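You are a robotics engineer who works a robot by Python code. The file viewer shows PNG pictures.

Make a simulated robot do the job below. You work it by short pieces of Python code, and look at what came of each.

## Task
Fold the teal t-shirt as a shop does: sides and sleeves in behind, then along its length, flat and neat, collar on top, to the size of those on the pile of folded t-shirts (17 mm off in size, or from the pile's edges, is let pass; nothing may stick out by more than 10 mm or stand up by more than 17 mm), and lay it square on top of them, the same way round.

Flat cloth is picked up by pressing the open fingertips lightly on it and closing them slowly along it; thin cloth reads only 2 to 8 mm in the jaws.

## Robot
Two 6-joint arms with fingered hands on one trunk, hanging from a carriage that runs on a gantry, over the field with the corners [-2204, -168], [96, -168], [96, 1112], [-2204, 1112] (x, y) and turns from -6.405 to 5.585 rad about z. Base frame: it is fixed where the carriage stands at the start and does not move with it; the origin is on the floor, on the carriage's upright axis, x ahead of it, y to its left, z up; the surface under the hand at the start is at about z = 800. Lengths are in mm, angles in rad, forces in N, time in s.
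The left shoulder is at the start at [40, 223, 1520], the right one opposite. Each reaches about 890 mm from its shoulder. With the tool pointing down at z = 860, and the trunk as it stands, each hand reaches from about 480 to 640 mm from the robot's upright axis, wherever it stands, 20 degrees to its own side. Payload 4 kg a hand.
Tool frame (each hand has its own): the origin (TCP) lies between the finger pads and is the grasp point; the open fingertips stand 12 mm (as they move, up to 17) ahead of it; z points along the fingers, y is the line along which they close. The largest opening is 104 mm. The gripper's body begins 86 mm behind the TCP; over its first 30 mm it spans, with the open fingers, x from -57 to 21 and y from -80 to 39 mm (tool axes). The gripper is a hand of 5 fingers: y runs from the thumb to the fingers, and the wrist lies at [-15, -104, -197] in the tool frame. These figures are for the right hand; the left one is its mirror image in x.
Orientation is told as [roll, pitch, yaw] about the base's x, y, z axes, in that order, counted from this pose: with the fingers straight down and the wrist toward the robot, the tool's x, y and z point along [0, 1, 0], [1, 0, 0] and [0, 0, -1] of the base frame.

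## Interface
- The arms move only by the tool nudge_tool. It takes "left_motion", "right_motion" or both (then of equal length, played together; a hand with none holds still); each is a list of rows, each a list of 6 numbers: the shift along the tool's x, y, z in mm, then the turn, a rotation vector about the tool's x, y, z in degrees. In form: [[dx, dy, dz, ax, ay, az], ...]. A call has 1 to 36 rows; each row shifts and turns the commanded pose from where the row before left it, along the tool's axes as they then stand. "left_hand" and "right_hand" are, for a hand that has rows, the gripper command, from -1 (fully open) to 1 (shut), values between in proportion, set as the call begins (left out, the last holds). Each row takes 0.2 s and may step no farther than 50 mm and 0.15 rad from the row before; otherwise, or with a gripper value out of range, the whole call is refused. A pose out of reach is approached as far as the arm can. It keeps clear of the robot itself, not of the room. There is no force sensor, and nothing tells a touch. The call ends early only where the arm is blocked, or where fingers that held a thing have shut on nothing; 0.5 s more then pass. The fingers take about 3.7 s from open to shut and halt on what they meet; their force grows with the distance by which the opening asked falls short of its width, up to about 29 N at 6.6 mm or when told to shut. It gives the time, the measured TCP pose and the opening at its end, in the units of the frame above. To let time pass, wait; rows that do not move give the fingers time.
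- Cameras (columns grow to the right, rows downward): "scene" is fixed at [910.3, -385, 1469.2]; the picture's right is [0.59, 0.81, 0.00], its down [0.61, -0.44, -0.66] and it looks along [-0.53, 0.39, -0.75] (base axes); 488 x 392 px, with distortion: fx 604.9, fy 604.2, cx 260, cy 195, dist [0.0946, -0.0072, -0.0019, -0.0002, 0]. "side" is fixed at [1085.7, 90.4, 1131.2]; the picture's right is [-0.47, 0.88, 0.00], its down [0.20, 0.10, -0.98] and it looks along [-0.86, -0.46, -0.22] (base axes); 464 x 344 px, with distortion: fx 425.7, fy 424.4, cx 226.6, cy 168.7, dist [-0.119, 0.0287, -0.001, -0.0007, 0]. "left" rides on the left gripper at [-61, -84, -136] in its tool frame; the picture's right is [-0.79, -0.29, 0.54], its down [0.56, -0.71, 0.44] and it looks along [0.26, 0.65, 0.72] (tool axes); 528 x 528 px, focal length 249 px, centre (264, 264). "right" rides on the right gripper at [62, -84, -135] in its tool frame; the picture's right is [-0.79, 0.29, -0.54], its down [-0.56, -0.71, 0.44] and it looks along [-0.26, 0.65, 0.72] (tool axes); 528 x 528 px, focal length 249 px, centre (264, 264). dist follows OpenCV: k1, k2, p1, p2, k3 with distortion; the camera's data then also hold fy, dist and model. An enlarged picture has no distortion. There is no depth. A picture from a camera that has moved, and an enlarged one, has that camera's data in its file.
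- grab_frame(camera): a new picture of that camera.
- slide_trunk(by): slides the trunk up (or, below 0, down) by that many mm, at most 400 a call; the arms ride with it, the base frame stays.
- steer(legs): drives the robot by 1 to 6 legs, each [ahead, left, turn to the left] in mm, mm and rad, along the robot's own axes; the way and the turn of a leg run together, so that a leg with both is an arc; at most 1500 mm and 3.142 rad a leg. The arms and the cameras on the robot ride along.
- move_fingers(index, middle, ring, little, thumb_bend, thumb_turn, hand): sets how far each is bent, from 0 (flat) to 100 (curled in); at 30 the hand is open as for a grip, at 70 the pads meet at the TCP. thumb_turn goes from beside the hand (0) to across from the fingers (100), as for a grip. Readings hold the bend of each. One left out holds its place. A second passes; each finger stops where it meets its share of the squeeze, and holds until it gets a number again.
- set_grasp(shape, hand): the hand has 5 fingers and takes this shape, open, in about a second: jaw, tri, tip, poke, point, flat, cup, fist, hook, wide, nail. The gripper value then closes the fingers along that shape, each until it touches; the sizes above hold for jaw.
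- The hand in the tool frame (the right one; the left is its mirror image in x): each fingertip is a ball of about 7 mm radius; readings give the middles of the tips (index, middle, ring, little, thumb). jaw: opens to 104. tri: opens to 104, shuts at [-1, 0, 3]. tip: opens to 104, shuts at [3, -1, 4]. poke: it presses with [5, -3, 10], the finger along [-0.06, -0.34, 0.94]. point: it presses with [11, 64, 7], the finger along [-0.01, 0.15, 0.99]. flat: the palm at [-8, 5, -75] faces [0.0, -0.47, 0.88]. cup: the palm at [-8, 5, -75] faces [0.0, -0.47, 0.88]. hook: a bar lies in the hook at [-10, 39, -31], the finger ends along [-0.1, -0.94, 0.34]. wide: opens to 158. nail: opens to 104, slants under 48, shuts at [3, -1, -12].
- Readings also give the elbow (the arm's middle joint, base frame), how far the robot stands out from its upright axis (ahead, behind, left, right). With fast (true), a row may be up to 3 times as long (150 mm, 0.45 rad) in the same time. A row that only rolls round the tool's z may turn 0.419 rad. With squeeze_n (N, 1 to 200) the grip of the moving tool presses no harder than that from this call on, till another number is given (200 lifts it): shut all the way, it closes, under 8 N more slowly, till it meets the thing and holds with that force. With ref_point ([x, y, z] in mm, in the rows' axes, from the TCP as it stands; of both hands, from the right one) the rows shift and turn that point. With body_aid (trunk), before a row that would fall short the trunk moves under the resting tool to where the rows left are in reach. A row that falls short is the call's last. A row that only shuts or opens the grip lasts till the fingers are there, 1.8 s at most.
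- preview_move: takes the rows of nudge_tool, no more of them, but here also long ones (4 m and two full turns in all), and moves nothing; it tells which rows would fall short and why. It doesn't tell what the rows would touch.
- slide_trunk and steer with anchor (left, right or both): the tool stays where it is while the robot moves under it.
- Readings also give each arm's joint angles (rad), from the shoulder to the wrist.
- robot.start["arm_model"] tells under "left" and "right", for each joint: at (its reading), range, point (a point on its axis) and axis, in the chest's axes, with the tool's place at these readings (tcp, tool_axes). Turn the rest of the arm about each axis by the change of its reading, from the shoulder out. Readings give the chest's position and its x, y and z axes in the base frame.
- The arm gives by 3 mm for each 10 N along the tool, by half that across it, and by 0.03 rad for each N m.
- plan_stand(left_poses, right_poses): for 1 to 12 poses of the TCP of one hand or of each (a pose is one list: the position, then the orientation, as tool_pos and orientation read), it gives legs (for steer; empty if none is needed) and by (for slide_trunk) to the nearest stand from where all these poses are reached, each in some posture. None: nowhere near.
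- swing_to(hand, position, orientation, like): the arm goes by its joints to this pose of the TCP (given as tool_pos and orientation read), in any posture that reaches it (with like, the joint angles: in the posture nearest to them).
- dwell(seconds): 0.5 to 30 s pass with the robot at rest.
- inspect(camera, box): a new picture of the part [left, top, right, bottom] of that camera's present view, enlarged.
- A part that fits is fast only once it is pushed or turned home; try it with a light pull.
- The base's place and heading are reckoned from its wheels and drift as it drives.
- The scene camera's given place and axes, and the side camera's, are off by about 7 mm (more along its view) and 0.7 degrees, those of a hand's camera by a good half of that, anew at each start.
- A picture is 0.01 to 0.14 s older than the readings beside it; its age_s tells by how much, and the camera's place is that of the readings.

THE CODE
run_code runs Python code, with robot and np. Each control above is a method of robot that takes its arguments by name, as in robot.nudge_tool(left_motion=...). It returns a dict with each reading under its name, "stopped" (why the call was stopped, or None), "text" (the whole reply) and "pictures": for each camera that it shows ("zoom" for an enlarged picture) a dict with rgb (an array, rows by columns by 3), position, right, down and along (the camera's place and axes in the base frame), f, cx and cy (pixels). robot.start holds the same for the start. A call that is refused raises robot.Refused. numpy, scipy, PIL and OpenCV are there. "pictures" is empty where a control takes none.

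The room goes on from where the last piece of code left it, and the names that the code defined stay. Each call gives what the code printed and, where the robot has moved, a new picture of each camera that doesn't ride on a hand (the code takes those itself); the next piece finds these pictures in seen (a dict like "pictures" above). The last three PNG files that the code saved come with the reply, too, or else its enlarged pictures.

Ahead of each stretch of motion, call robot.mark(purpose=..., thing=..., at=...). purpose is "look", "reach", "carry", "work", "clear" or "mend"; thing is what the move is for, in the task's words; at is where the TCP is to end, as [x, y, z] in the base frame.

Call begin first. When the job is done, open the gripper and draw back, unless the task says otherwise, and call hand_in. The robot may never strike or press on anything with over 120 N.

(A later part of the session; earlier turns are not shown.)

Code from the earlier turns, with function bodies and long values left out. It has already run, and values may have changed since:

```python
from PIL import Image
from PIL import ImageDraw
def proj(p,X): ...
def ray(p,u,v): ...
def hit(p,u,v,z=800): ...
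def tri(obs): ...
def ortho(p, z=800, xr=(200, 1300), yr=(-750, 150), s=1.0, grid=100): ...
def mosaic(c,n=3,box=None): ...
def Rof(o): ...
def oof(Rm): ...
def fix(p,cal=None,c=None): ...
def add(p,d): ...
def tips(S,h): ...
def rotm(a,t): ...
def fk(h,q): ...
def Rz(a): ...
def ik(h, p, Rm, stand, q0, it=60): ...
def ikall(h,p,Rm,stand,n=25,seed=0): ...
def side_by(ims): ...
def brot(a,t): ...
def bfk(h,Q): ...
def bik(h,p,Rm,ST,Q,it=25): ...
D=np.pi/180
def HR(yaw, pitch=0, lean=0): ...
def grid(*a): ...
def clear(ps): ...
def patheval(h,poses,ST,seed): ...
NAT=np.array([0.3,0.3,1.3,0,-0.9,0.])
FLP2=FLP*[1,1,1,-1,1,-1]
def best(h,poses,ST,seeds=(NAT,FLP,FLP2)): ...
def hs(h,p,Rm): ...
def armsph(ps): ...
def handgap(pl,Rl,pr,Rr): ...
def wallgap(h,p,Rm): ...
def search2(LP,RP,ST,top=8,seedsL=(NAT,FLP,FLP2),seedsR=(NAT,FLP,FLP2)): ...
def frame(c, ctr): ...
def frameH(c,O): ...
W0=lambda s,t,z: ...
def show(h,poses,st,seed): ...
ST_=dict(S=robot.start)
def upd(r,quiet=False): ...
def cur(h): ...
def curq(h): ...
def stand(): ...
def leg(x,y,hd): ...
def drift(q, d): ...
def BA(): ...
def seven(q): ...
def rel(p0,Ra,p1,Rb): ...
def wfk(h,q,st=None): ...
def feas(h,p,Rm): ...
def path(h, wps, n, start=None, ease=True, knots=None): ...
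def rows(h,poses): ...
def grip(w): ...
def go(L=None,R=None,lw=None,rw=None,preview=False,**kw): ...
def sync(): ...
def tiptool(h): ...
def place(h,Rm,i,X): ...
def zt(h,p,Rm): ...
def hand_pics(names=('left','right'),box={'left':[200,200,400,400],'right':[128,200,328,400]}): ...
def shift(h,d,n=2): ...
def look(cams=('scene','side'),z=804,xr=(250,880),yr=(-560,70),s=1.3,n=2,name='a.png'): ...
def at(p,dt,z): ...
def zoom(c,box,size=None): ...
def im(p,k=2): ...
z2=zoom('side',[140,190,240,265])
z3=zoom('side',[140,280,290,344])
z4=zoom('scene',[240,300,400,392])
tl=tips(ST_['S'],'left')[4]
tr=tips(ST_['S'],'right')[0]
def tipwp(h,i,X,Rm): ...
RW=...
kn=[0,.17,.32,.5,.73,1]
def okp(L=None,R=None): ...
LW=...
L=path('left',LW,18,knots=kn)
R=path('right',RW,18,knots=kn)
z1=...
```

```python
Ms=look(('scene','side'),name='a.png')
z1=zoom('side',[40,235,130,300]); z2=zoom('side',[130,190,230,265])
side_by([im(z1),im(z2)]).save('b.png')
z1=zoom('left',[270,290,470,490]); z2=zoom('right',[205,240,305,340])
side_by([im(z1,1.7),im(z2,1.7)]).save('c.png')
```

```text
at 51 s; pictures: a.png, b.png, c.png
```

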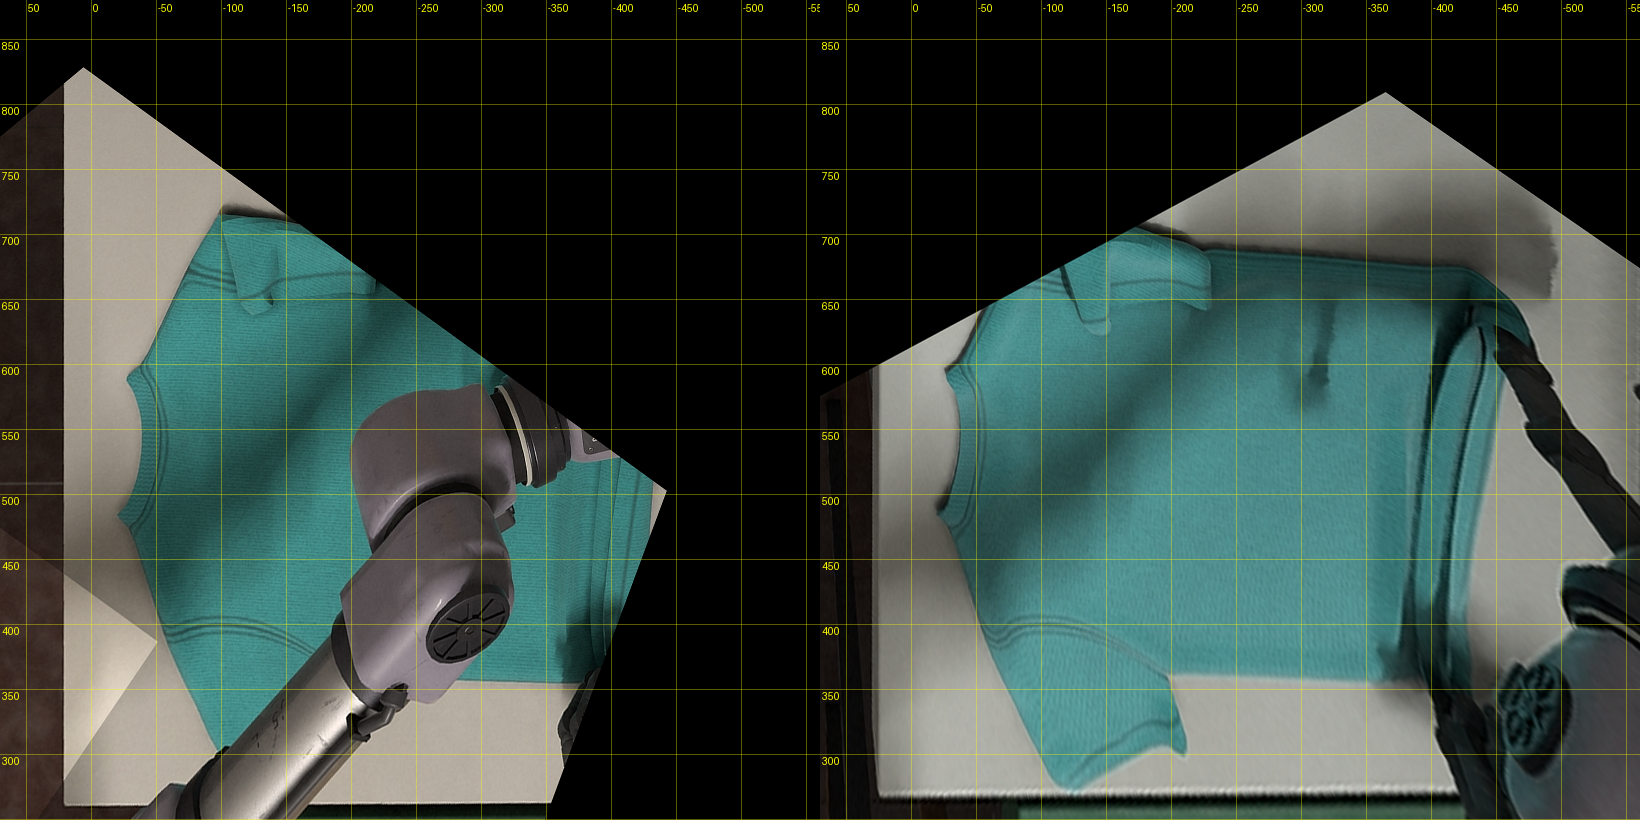

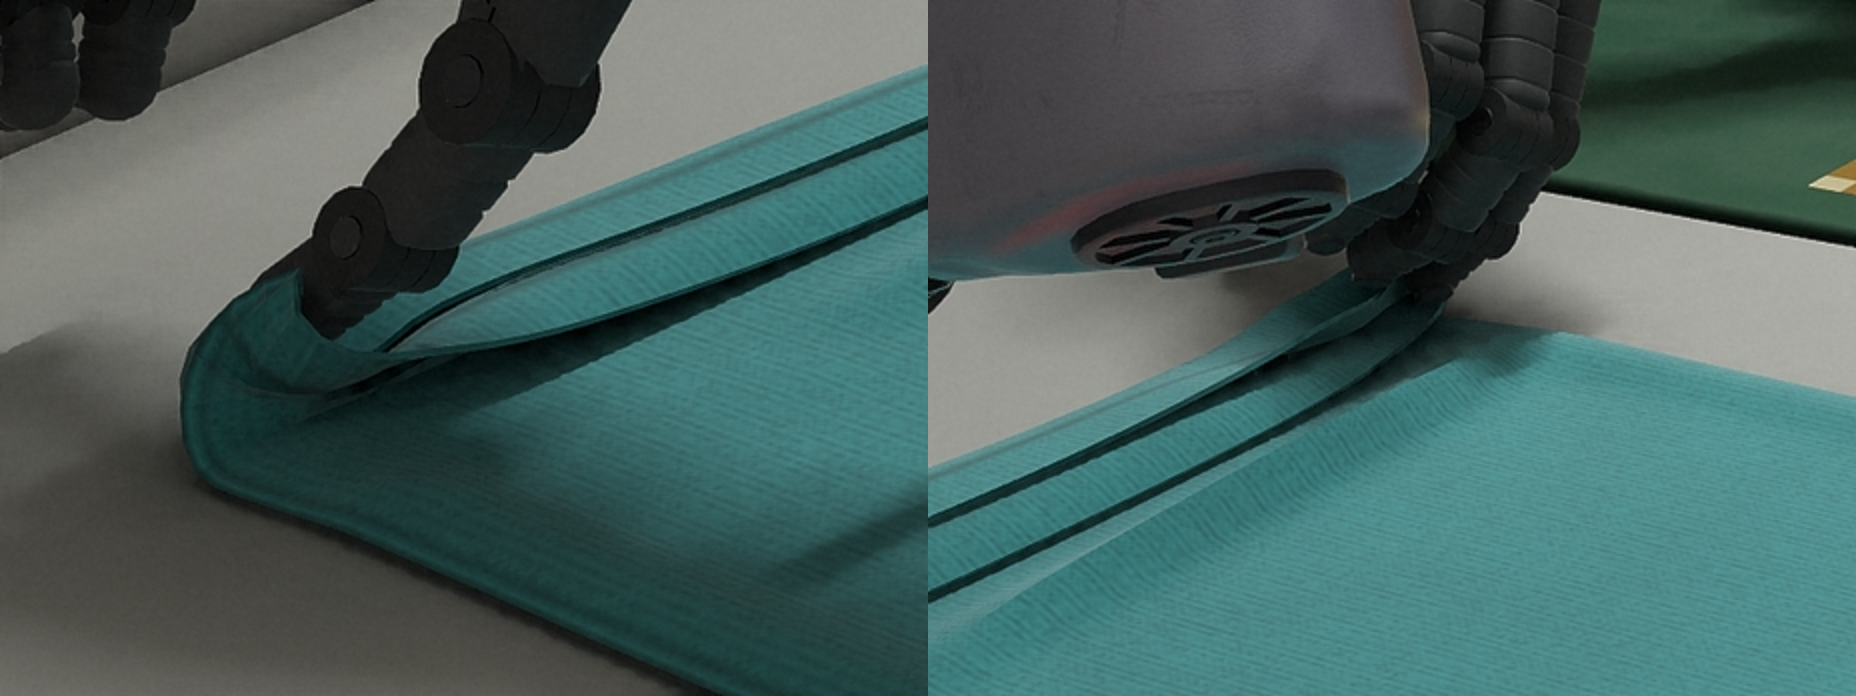

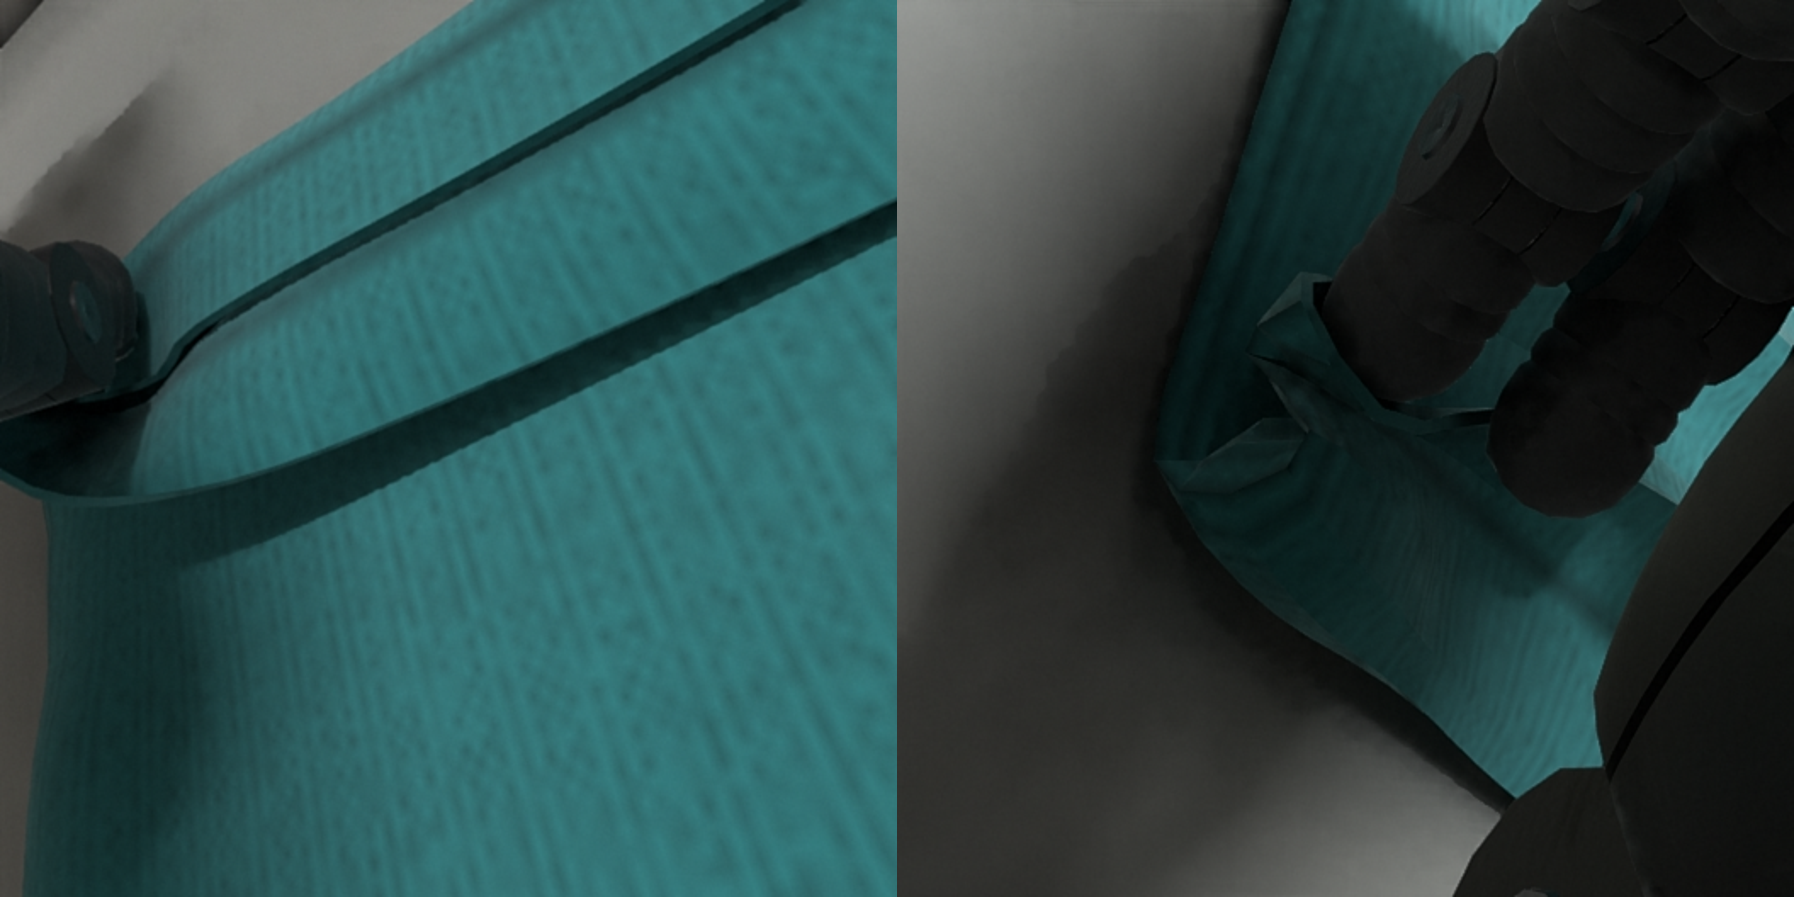

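```python
sync()
U1=np.array([np.cos(86*D),np.sin(86*D),0])
tl=tips(ST_['S'],'left')[4]; tr=tips(ST_['S'],'right')[0]
LW=[tipwp('left',4,at(tl,-8,829),HR(-95,30,20)),tipwp('left',4,at(tl,-24,838),HR(-95,33,20)),tipwp('left',4,at(tl,-34,858),HR(-95,33,20))]
RW=[tipwp('right',0,at(tr,-10,828),HR(70,-9,-28)),tipwp('right',0,at(tr,-32,836),HR(66,-15,-28)),tipwp('right',0,at(tr,-46,856),HR(62,-18,-28))]
show('left',LW,stand(),curq('left')); show('right',RW,stand(),curq('right')); print([round(wallgap('right',*w)) for w in RW],[round(wallgap('left',*w)) for w in LW])
kn=[0,.3,.65,1]
L=path('left',LW,10,knots=kn); R=path('right',RW,10,knots=kn)
print([zt('left',*w)[:,1].min() for w in L][-1],[zt('right',*w)[:,2].min() for w in R])
if okp(L,R):
    robot.mark(purpose='mend',thing='turned-over hem of the teal t-shirt',at=L[-1][0].tolist())
    r=go(L,R)
    z1=zoom('side',[10,180,250,344]); im(z1).save('b.png')
    side_by(hand_pics(box={'left':[200,250,470,520],'right':[80,200,328,448]})).save('a.png')
```

```text
l [ 640. -474.  847.] q [ 0.76 -0.13  0.75  0.96 -0.66 -1.51] err 0.0 marg 0.12 sv 39 cl 70
  l [ 639. -489.  857.] q [ 0.8  -0.13  0.69  1.07 -0.64 -1.59] err 0.0 marg 0.12 sv 32 cl 73
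  l [ 638. -499.  877.] q [ 0.8  -0.15  0.74  0.98 -0.65 -1.5 ] err 0.0 marg 0.10 sv 38 cl 93
  r [ 356. -435.  840.] q [ 0.22  0.04  1.57 -2.48  1.54  1.12] err 0.0 marg 0.29 sv 109 cl 32
  r [ 353. -456.  851.] q [ 0.23  0.04  1.64 -2.61  1.56  1.19] err 0.0 marg 0.26 sv 107 cl 37
  r [ 351. -468.  872.] q [ 0.25  0.04  1.71 -2.68  1.61  1.27] err 0.0 marg 0.18 sv 104 cl 41
[42, 48, 51] [66, 53, 43]
-527.8 [np.float64(820.0), np.float64(823.3), np.float64(826.8), np.float64(829.9), np.float64(832.2), np.float64(835.1), np.float64(839.8), np.float64(845.6), np.float64(851.3), np.float64(856.0)]
t 53.2 stopped None base [19.0, -60.7, -0.658] chest [19.5, -57.3, 1289.5] hd -37.71
  left [638.8, -498.4, 876.7] [ 20.2 -33.3 -95.1] w 45.8 q [ 0.79 -0.15  0.75  0.99 -0.65 -1.5 ]
  right [351.4, -468.2, 872.1] [-28.3  18.3  61.9] w 45.4 q [ 0.25  0.04  1.71 -2.69  1.6   1.26]
   left meas-cmd [ 0.4  0.9 -0.3] [-0.3 -0.2  0. ] tips [[629.7, -526.9, 888.0], [647.2, -524.4, 893.2], [664.5, -520.3, 901.5], [641.7, -474.2, 857.6]]
   right meas-cmd [0.4 0.2 0. ] [-0.4 -0.1 -0. ] tips [[359.1, -442.8, 855.9], [373.9, -447.6, 863.8], [388.3, -450.7, 875.2], [338.5, -495.5, 880.0]]
at 53 s; pictures: scene, side, b.png, a.png
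```

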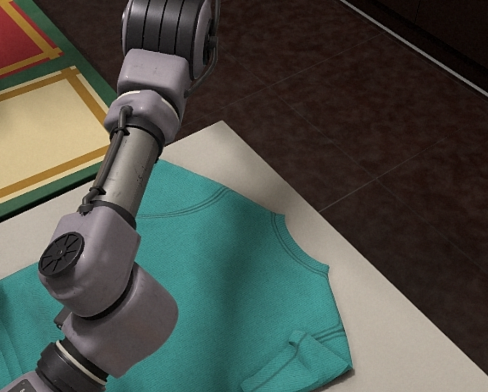

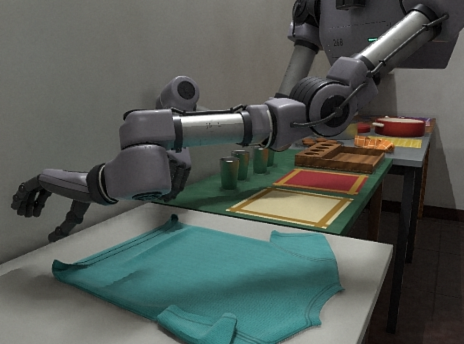

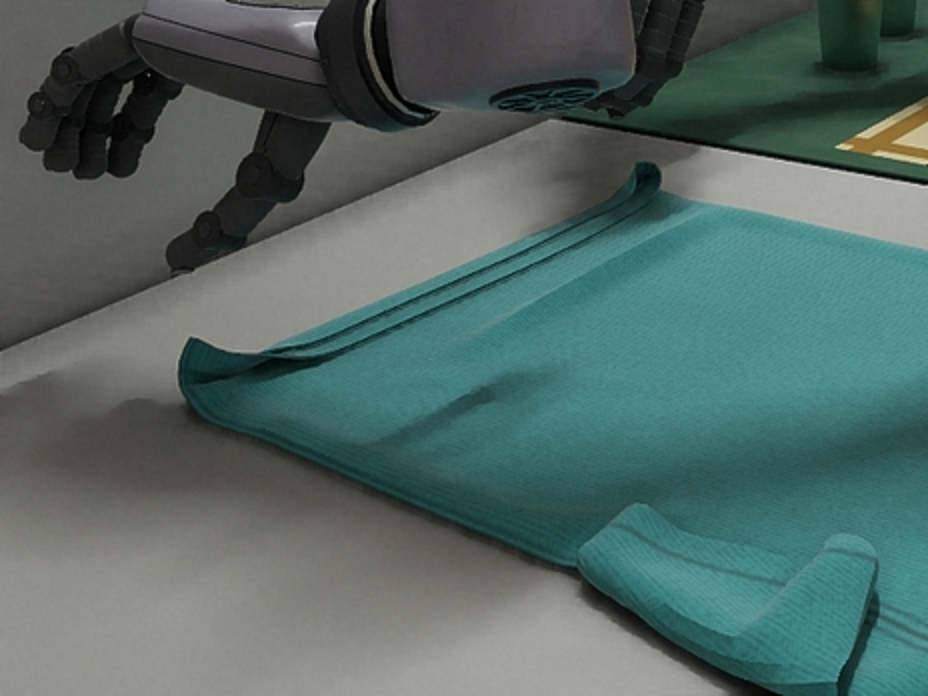

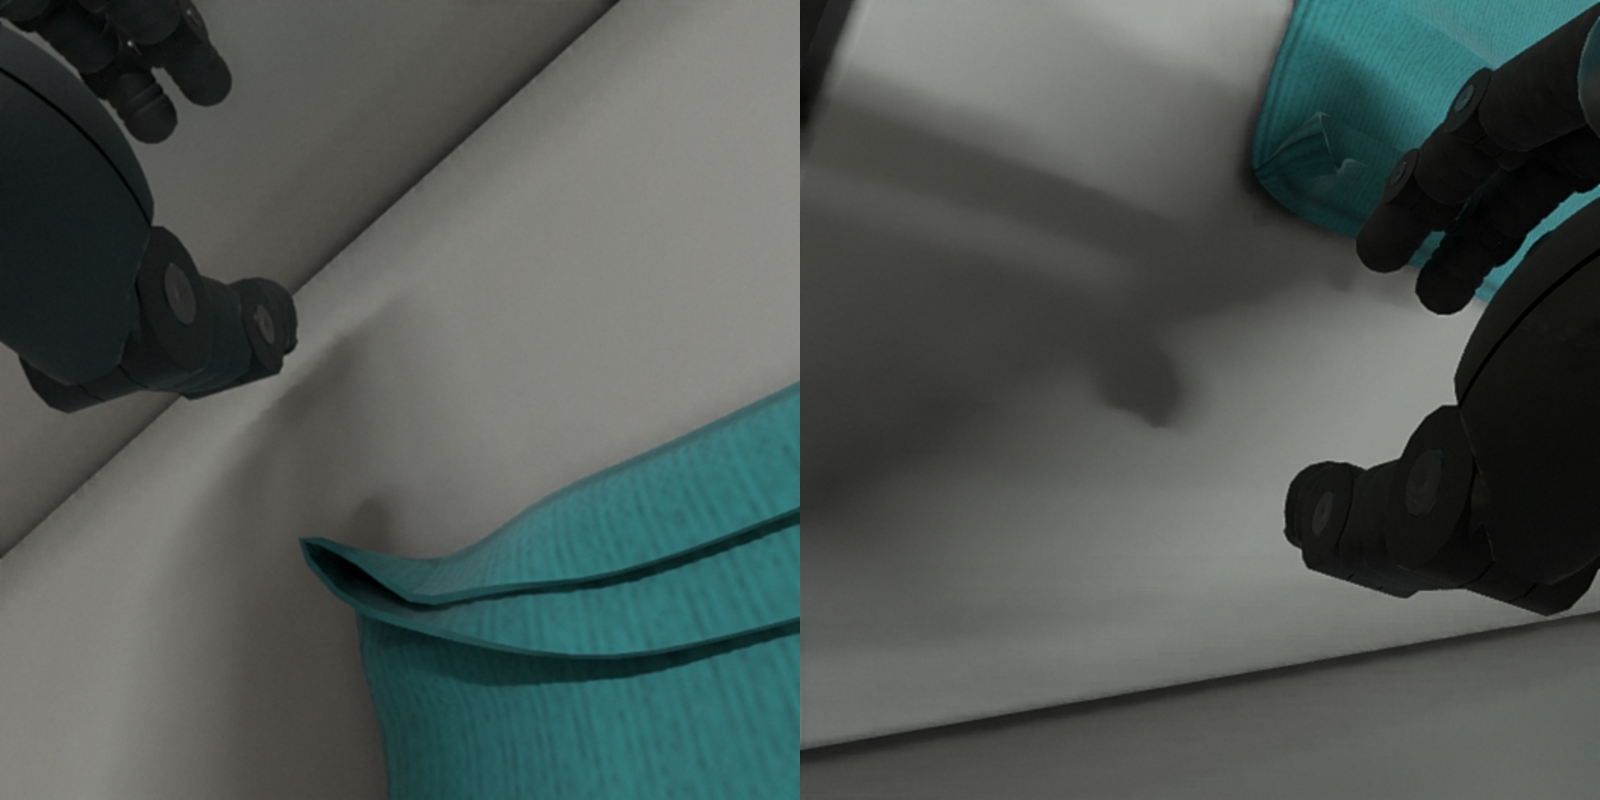

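```python
def marks(p,Xs,k=2,col=(255,0,255)):
    I=im(p,k); d=ImageDraw.Draw(I)
    for X in Xs:
        u,v=proj(fix(p),X)*k; d.ellipse([u-4,v-4,u+4,v+4],outline=col)
    return I
T=np.r_[tips(ST_['S'],'left'),tips(ST_['S'],'right')]
za=zoom('side',[5,195,125,285]); zb=zoom('side',[130,175,220,242])
side_by([marks(za,T),marks(zb,T)]).save('a.png')
zc=zoom('left',[260,380,408,528]); zd=zoom('right',[190,200,290,300])
side_by([im(zc,1.5),im(zd,1.5)]).save('b.png')
Ms=look(('left','right'),z=800,xr=(200,800),yr=(-620,80),s=1.3,n=2,name='c.png')
```

```text
at 53 s; pictures: a.png, b.png, c.png
```

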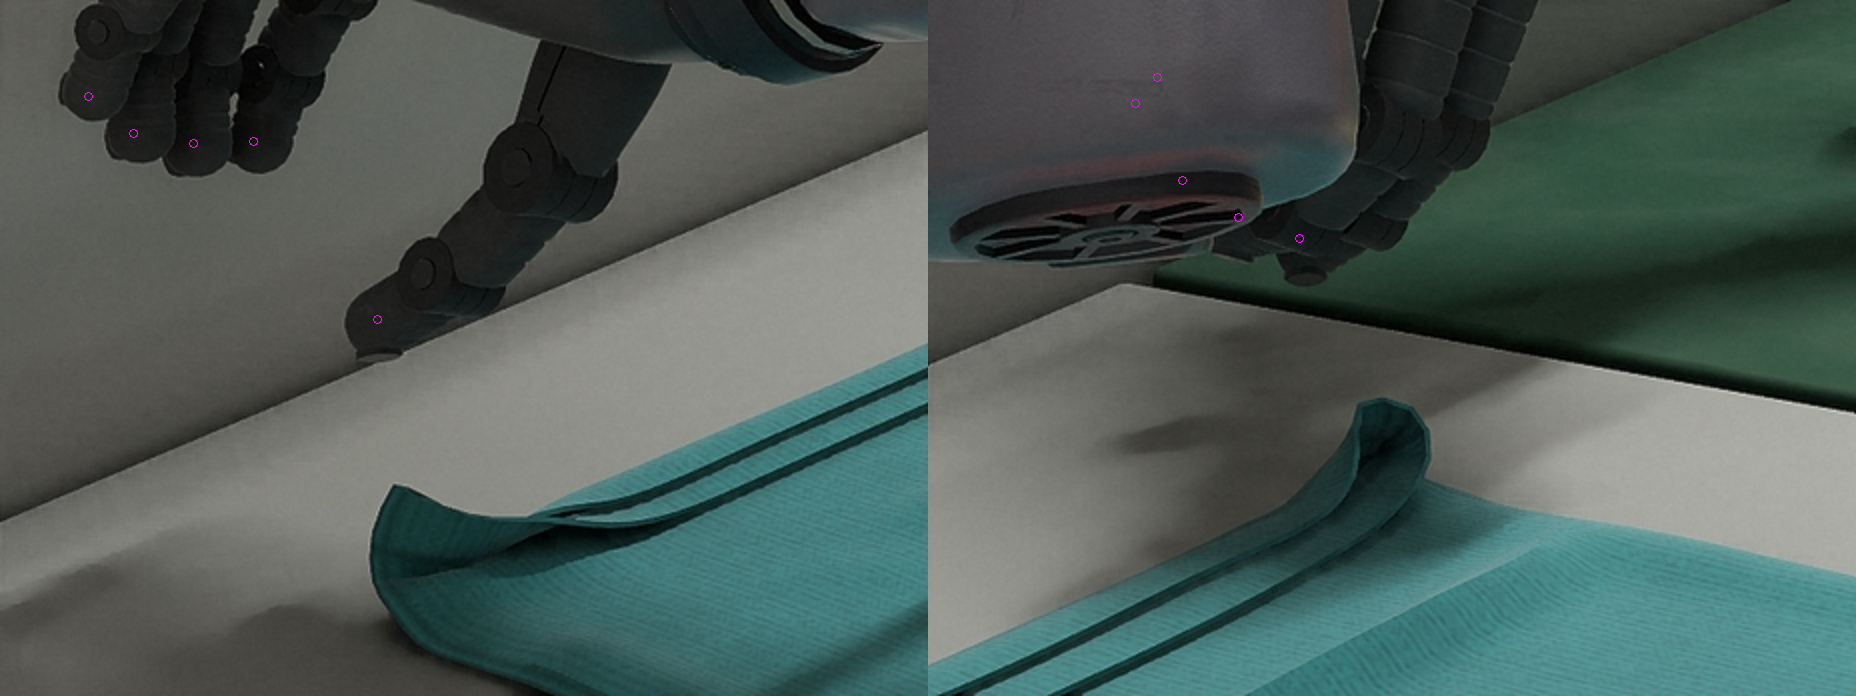

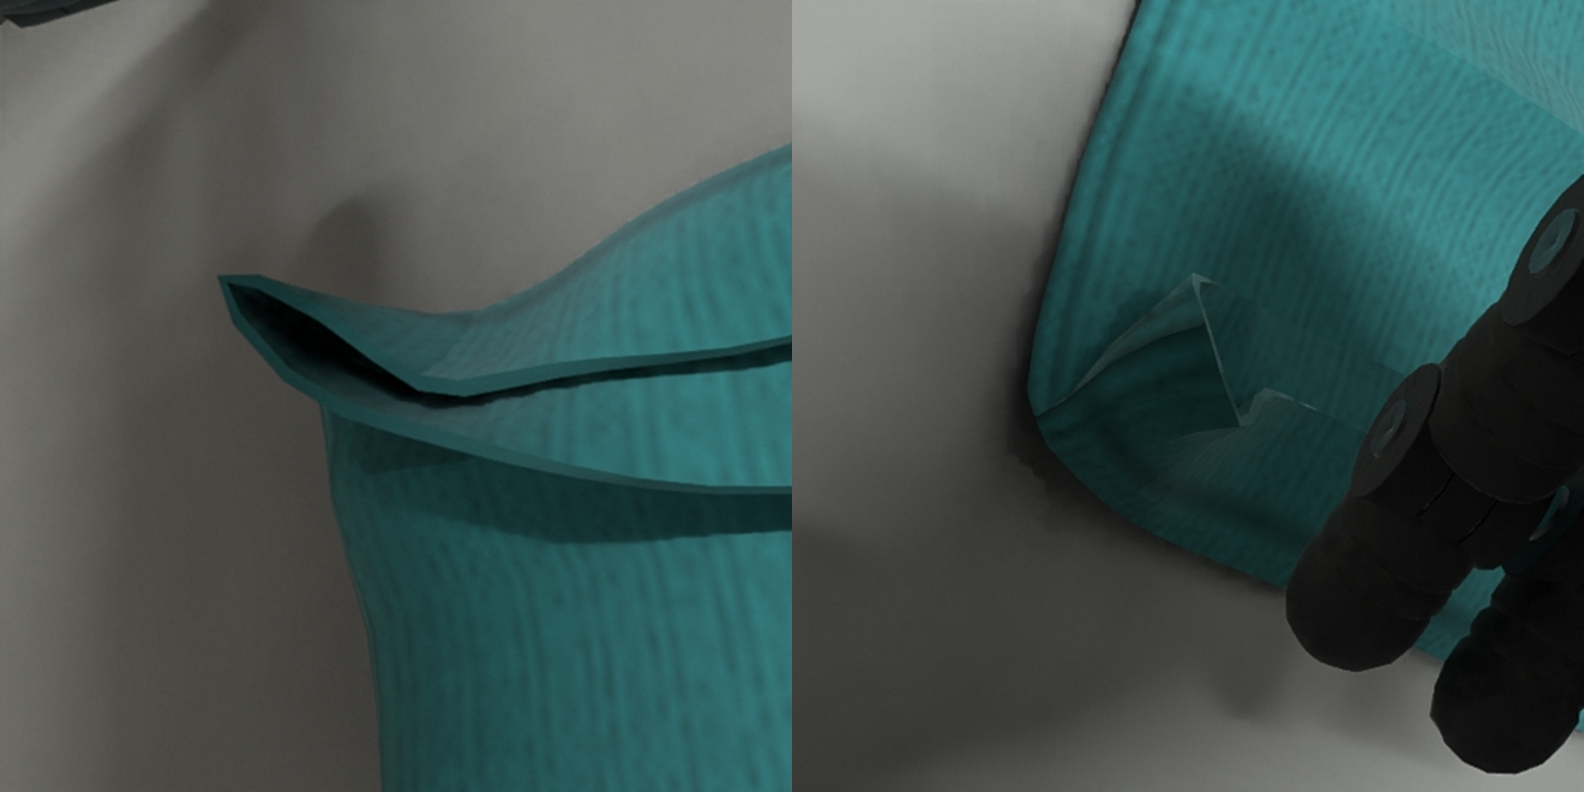

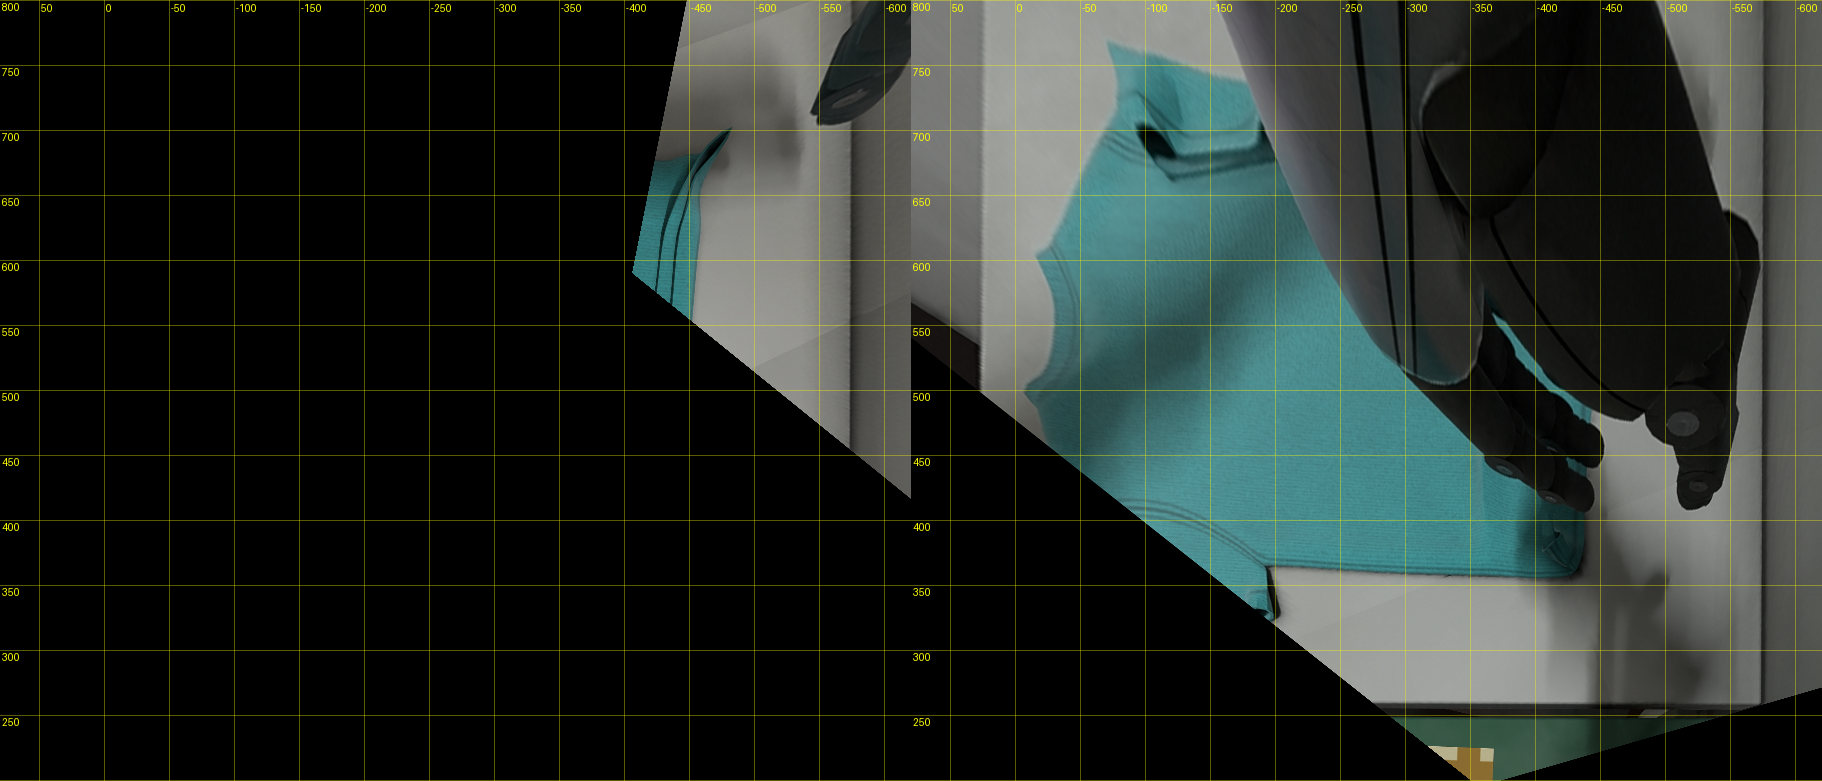

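```python
print(tri([(fix(za),395/2,486/2),(fix(zc),220/1.5,277/1.5)]))
print(tri([(fix(za),470/2,514/2),(fix(zc),330/1.5,400/1.5)]))
print(tri([(fix(zb),(1428-928)/2,430/2),(fix(zd),(1194-792)/1.5,274/1.5)]))
print(tri([(fix(zb),(1414-928)/2,404/2),(fix(zd),(1194-792)/1.5,274/1.5)]))
print(tri([(fix(zb),(1358-928)/2,404/2),(fix(zd),(1240-792)/1.5,424/1.5)]))
print(tri([(fix(zb),(1383-928)/2,398/2),(fix(zd),(1194-792)/1.5,274/1.5)]))
print(hit(fix(zd),(1030-792)/1.5,400/1.5,806), hit(fix(za),415/2,640/2,803))
```

```text
(array([ 661.333, -449.535,  831.503]), array([1.1, 1.1]))
(array([ 652.843, -437.205,  824.344]), array([1.6, 1.6]))
(array([ 360.479, -410.286,  818.84 ]), array([0.4, 0.4]))
(array([ 358.203, -413.016,  823.178]), array([1.5, 1.5]))
(array([ 367.397, -424.133,  824.679]), array([1.2, 1.2]))
(array([ 359.787, -415.851,  823.97 ]), array([4.8, 4.8]))
[ 354.061 -428.47   806.   ] [ 672.639 -432.568  803.   ]
at 53 s; pictures: none, as the robot has not moved
```

```python
def pinch(h,X,Rm):
    # TCP such that the point between thumb and index pads is at X
    o=np.array([3. if h=='right' else -3.,0,4]); return (np.asarray(X,float)-Rm@o,Rm)
ST=grid([40,65,90],np.arange(-160,-40,30),np.arange(-42,-18,4)*D,[1290])
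LP={(psi,ln):[pinch('left',X,HR(psi,pt,ln)) for X,pt in (([655,-444,821],4),([664,-440,868],4),([665,-472,815],4))] for psi in [-94,-85] for ln in [10,18]}
RP={(psi,ln):[pinch('right',X,HR(psi,pt,ln)) for X,pt in (([363,-418,817],0),([353,-420,868],0),([351,-452,815],-8))] for psi in [60,70] for ln in [-28]}
o=search2(LP,RP,ST,8,seedsL=(NAT,),seedsR=(FLP2,))
print({k:[round(wallgap('right',*w)) for w in v] for k,v in RP.items()})
```

```text
0.71 (-94, 10) (60, -28) 17 155 [  40. -100.  -42. 1290.] [ 0.7 -0.1  0.9  0.4 -1.1 -1. ] [ 0.1 -0.1  1.6 -2.5  1.4  1.2]
0.65 (-85, 10) (60, -28) 13 139 [  40. -100.  -42. 1290.] [ 0.7 -0.1  1.   0.3 -1.  -0.8] [ 0.1 -0.1  1.6 -2.5  1.4  1.2]
0.61 (-94, 18) (60, -28) 10 136 [  40. -100.  -42. 1290.] [ 0.6 -0.1  1.1  0.3 -1.  -1. ] [ 0.1 -0.1  1.6 -2.5  1.4  1.2]
0.42 (-85, 18) (60, -28) 5 119 [  40. -100.  -42. 1290.] [ 0.6 -0.2  1.1  0.1 -0.9 -0.8] [ 0.1 -0.1  1.6 -2.5  1.4  1.2]
0.3 (-94, 10) (70, -28) 18 157 [  40. -160.  -34. 1290.] [ 0.7 -0.1  1.   0.4 -1.2 -1.1] [-0.  -0.1  1.8 -2.5  1.5  1.2]
0.3 (-94, 18) (70, -28) 11 138 [  40. -160.  -38. 1290.] [ 0.5 -0.1  1.2  0.3 -1.1 -1.1] [-0.  -0.2  1.7 -2.5  1.5  1.1]
0.3 (-85, 10) (70, -28) 14 141 [  40. -160.  -34. 1290.] [ 0.6 -0.2  1.1  0.3 -1.1 -0.9] [-0.  -0.1  1.8 -2.5  1.5  1.2]
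0.3 (-85, 18) (70, -28) 6 121 [  40. -160.  -38. 1290.] [ 0.5 -0.2  1.2  0.2 -1.  -0.9] [-0.  -0.2  1.7 -2.5  1.5  1.1]
{(60, -28): [51, 49, 40], (70, -28): [31, 29, 22]}
at 53 s; pictures: none, as the robot has not moved
```

```python
def before(pose,st_new):
    # pose at the present stand that becomes `pose` after the base has gone to st_new
    s=stand(); Rm=Rz(s[2]-st_new[2]); p,Ro=pose
    return (Rm@(p-np.array([st_new[0],st_new[1],st_new[3]]))+np.array([s[0],s[1],s[3]]),Rm@Ro)
sync(); stn=np.array([45,-100,-40*D,stand()[3]])
gl=pinch('left',[655,-444,821],HR(-94,3,10)); gr=pinch('right',[363,-418,817],HR(63,2,-28))
L=path('left',[before((gl[0]+[0,0,45],gl[1]),stn)],8); R=path('right',[before((gr[0]+[0,0,45],gr[1]),stn)],8)
print(zt('left',*gl),zt('right',*gr),wallgap('right',*gr))
robot.mark(purpose='mend',thing='turned-over hem of the teal t-shirt',at=gl[0].tolist())
if okp(L,R):
    r=go(L,R); r=upd(robot.steer(legs=[leg(45,-100,-40)])); sync()
    L=path('left',[gl],6); R=path('right',[gr],6)
    if okp(L,R):
        r=go(L,R)
        side_by(hand_pics()).save('a.png')
        side_by([im(zoom('side',[5,195,125,285])),im(zoom('side',[130,175,220,242]))]).save('b.png')
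```

```text
[[ 647.5 -474.2  821.8]
 [ 665.6 -474.7  825.1]
 [ 684.  -475.5  832. ]
 [ 701.7 -475.7  846.9]
 [ 659.7 -413.4  821.2]] [[ 372.6 -389.4  815.8]
 [ 386.2 -396.5  824.1]
 [ 398.9 -403.1  836.1]
 [ 410.  -409.5  857.1]
 [ 350.8 -446.8  818.9]] 39.235334519630214
t 55.2 stopped None base [19.0, -60.7, -0.658] chest [19.5, -57.4, 1289.5] hd -37.71
  left [645.0, -376.9, 871.0] [  9.9  -3.2 -91.5] w 45.8 q [ 0.73 -0.13  1.04  0.35 -1.21 -0.96]
  right [349.7, -362.7, 866.9] [-27.8  -2.1  65.2] w 45.4 q [ 0.09 -0.04  1.75 -2.41  1.54  1.28]
   left meas-cmd [-0.  -0.4  0.5] [-0.2  0.1  0.2] tips [[636.6, -407.5, 867.4], [654.7, -407.3, 870.8], [673.1, -407.2, 877.6], [646.1, -346.3, 866.6]]
   right meas-cmd [-0.9  0.1 -0. ] [ 0.2  0.1 -0.1] tips [[357.5, -333.2, 860.8], [371.5, -339.9, 869.1], [384.4, -346.0, 881.0], [338.0, -391.5, 863.8]]
t 56.4 stopped None base [45.7, -96.7, -0.701] chest [44.6, -99.9, 1289.5] hd -40.01
  left [657.0, -444.8, 871.7] [  9.9  -3.3 -93.8] w 45.8 q [ 0.73 -0.13  1.04  0.35 -1.21 -0.96]
  right [362.9, -419.1, 867.8] [-28.1  -1.9  62.9] w 45.4 q [ 0.09 -0.04  1.75 -2.41  1.54  1.28]
t 58.0 stopped None base [45.8, -96.9, -0.701] chest [44.4, -99.3, 1289.5] hd -40.01
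  left [656.6, -442.7, 824.5] [ 10.1  -2.7 -93.9] w 45.8 q [ 0.74 -0.12  0.89  0.38 -1.07 -1.03]
  right [363.2, -417.6, 821.7] [-28.   -1.9  62.9] w 45.4 q [ 0.06 -0.04  1.63 -2.4   1.43  1.18]
   left meas-cmd [-0.7  1.2 -1. ] [ 0.3 -0.1  0.1] tips [[646.9, -472.9, 820.6], [665.0, -473.5, 824.0], [683.4, -474.2, 830.9], [659.0, -412.2, 820.4]]
   right meas-cmd [-0.4  0.9 -0.2] [-0.1  0.  -0.1] tips [[372.2, -388.5, 815.5], [385.8, -395.7, 823.8], [398.5, -402.2, 835.8], [350.4, -445.9, 818.7]]
at 58 s; pictures: scene, side, a.png, b.png
```

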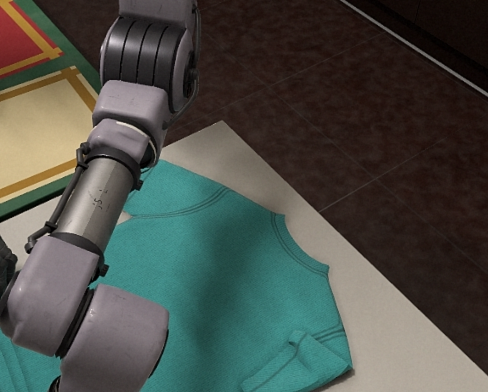

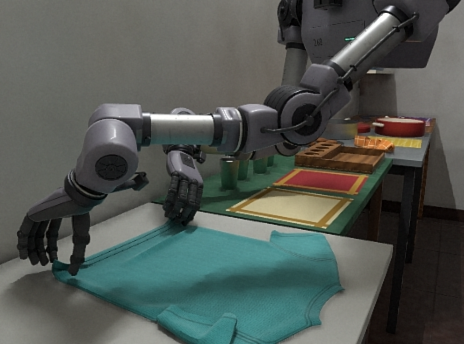

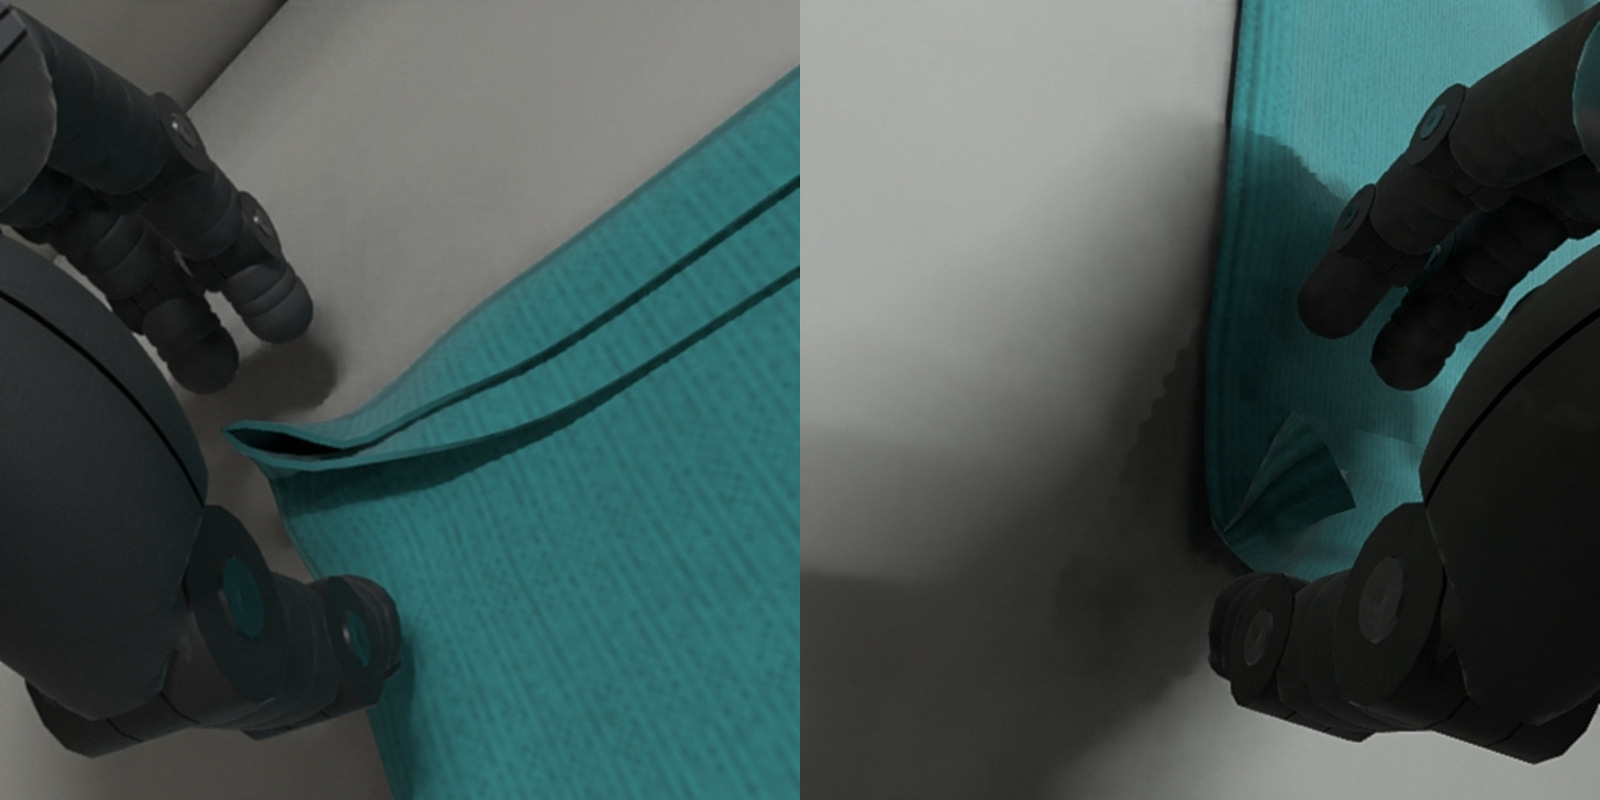

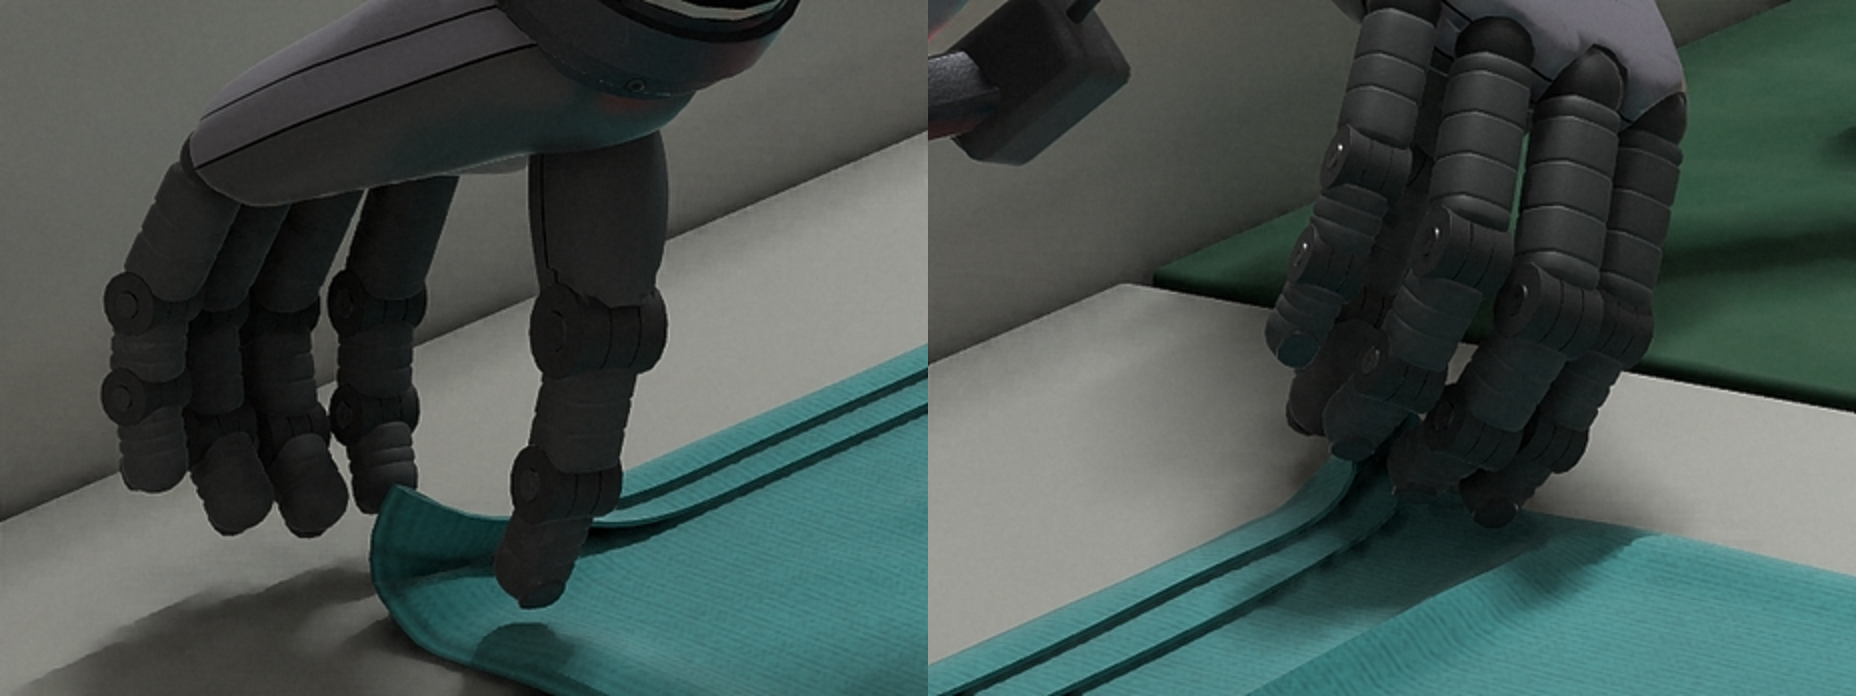

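```python
r=go(shift('left',[0,0,0],9),shift('right',[0,0,0],9),0,0)
side_by(hand_pics()).save('a.png')
LW=[pinch('left',[660,-444,845],HR(-94,3,10)),pinch('left',[664,-443,866],HR(-94,3,10))]
RW=[pinch('right',[358,-421,843],HR(63,0,-28)),pinch('right',[356,-423,866],HR(63,-2,-28))]
L=path('left',LW,7); R=path('right',RW,7)
if okp(L,R):
    r=go(L,R)
    side_by(hand_pics()).save('b.png')
    im(zoom('side',[10,180,250,344])).save('c.png')
```

```text
t 62.1 stopped None base [45.8, -96.9, -0.701] chest [44.4, -99.3, 1289.5] hd -40.01
  left [656.5, -442.8, 824.7] [ 10.1  -2.8 -93.9] w 0.0 q [ 0.74 -0.12  0.89  0.38 -1.07 -1.03]
  right [363.0, -417.7, 821.7] [-28.   -1.9  62.9] w 0.0 q [ 0.06 -0.04  1.63 -2.4   1.43  1.18]
   left meas-cmd [-0.8  1.1 -0.8] [ 0.2 -0.1  0.1] tips [[651.2, -446.5, 820.6], [667.2, -444.7, 820.9], [683.0, -443.6, 829.1], [659.5, -435.9, 822.1]]
   right meas-cmd [-0.6  0.8 -0.2] [-0.1  0.  -0.1] tips [[359.2, -418.0, 817.3], [373.5, -421.2, 822.1], [382.6, -429.4, 833.6], [365.0, -421.2, 822.2]]
t 65.0 stopped None base [45.8, -96.9, -0.701] chest [44.4, -99.3, 1289.5] hd -40.01
  left [665.2, -442.1, 870.0] [ 10.1  -2.7 -93.9] w 0.0 q [ 0.75 -0.12  1.    0.36 -1.19 -0.98]
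  right [356.1, -422.3, 870.9] [-28.    2.1  62.8] w 0.0 q [ 0.09 -0.05  1.8  -2.49  1.58  1.28]
   left meas-cmd [-1.1  0.8 -0.5] [ 0.3 -0.1  0.1] tips [[659.9, -445.7, 865.9], [675.7, -444.8, 866.6], [691.7, -442.9, 874.4], [668.2, -435.2, 867.4]]
   right meas-cmd [-0.7  0.9 -0. ] [-0.1  0.  -0.2] tips [[355.3, -417.7, 863.3], [368.4, -424.1, 871.4], [377.8, -429.9, 883.5], [356.1, -427.8, 869.8]]
at 66 s; pictures: scene, side, a.png, b.png, c.png
```

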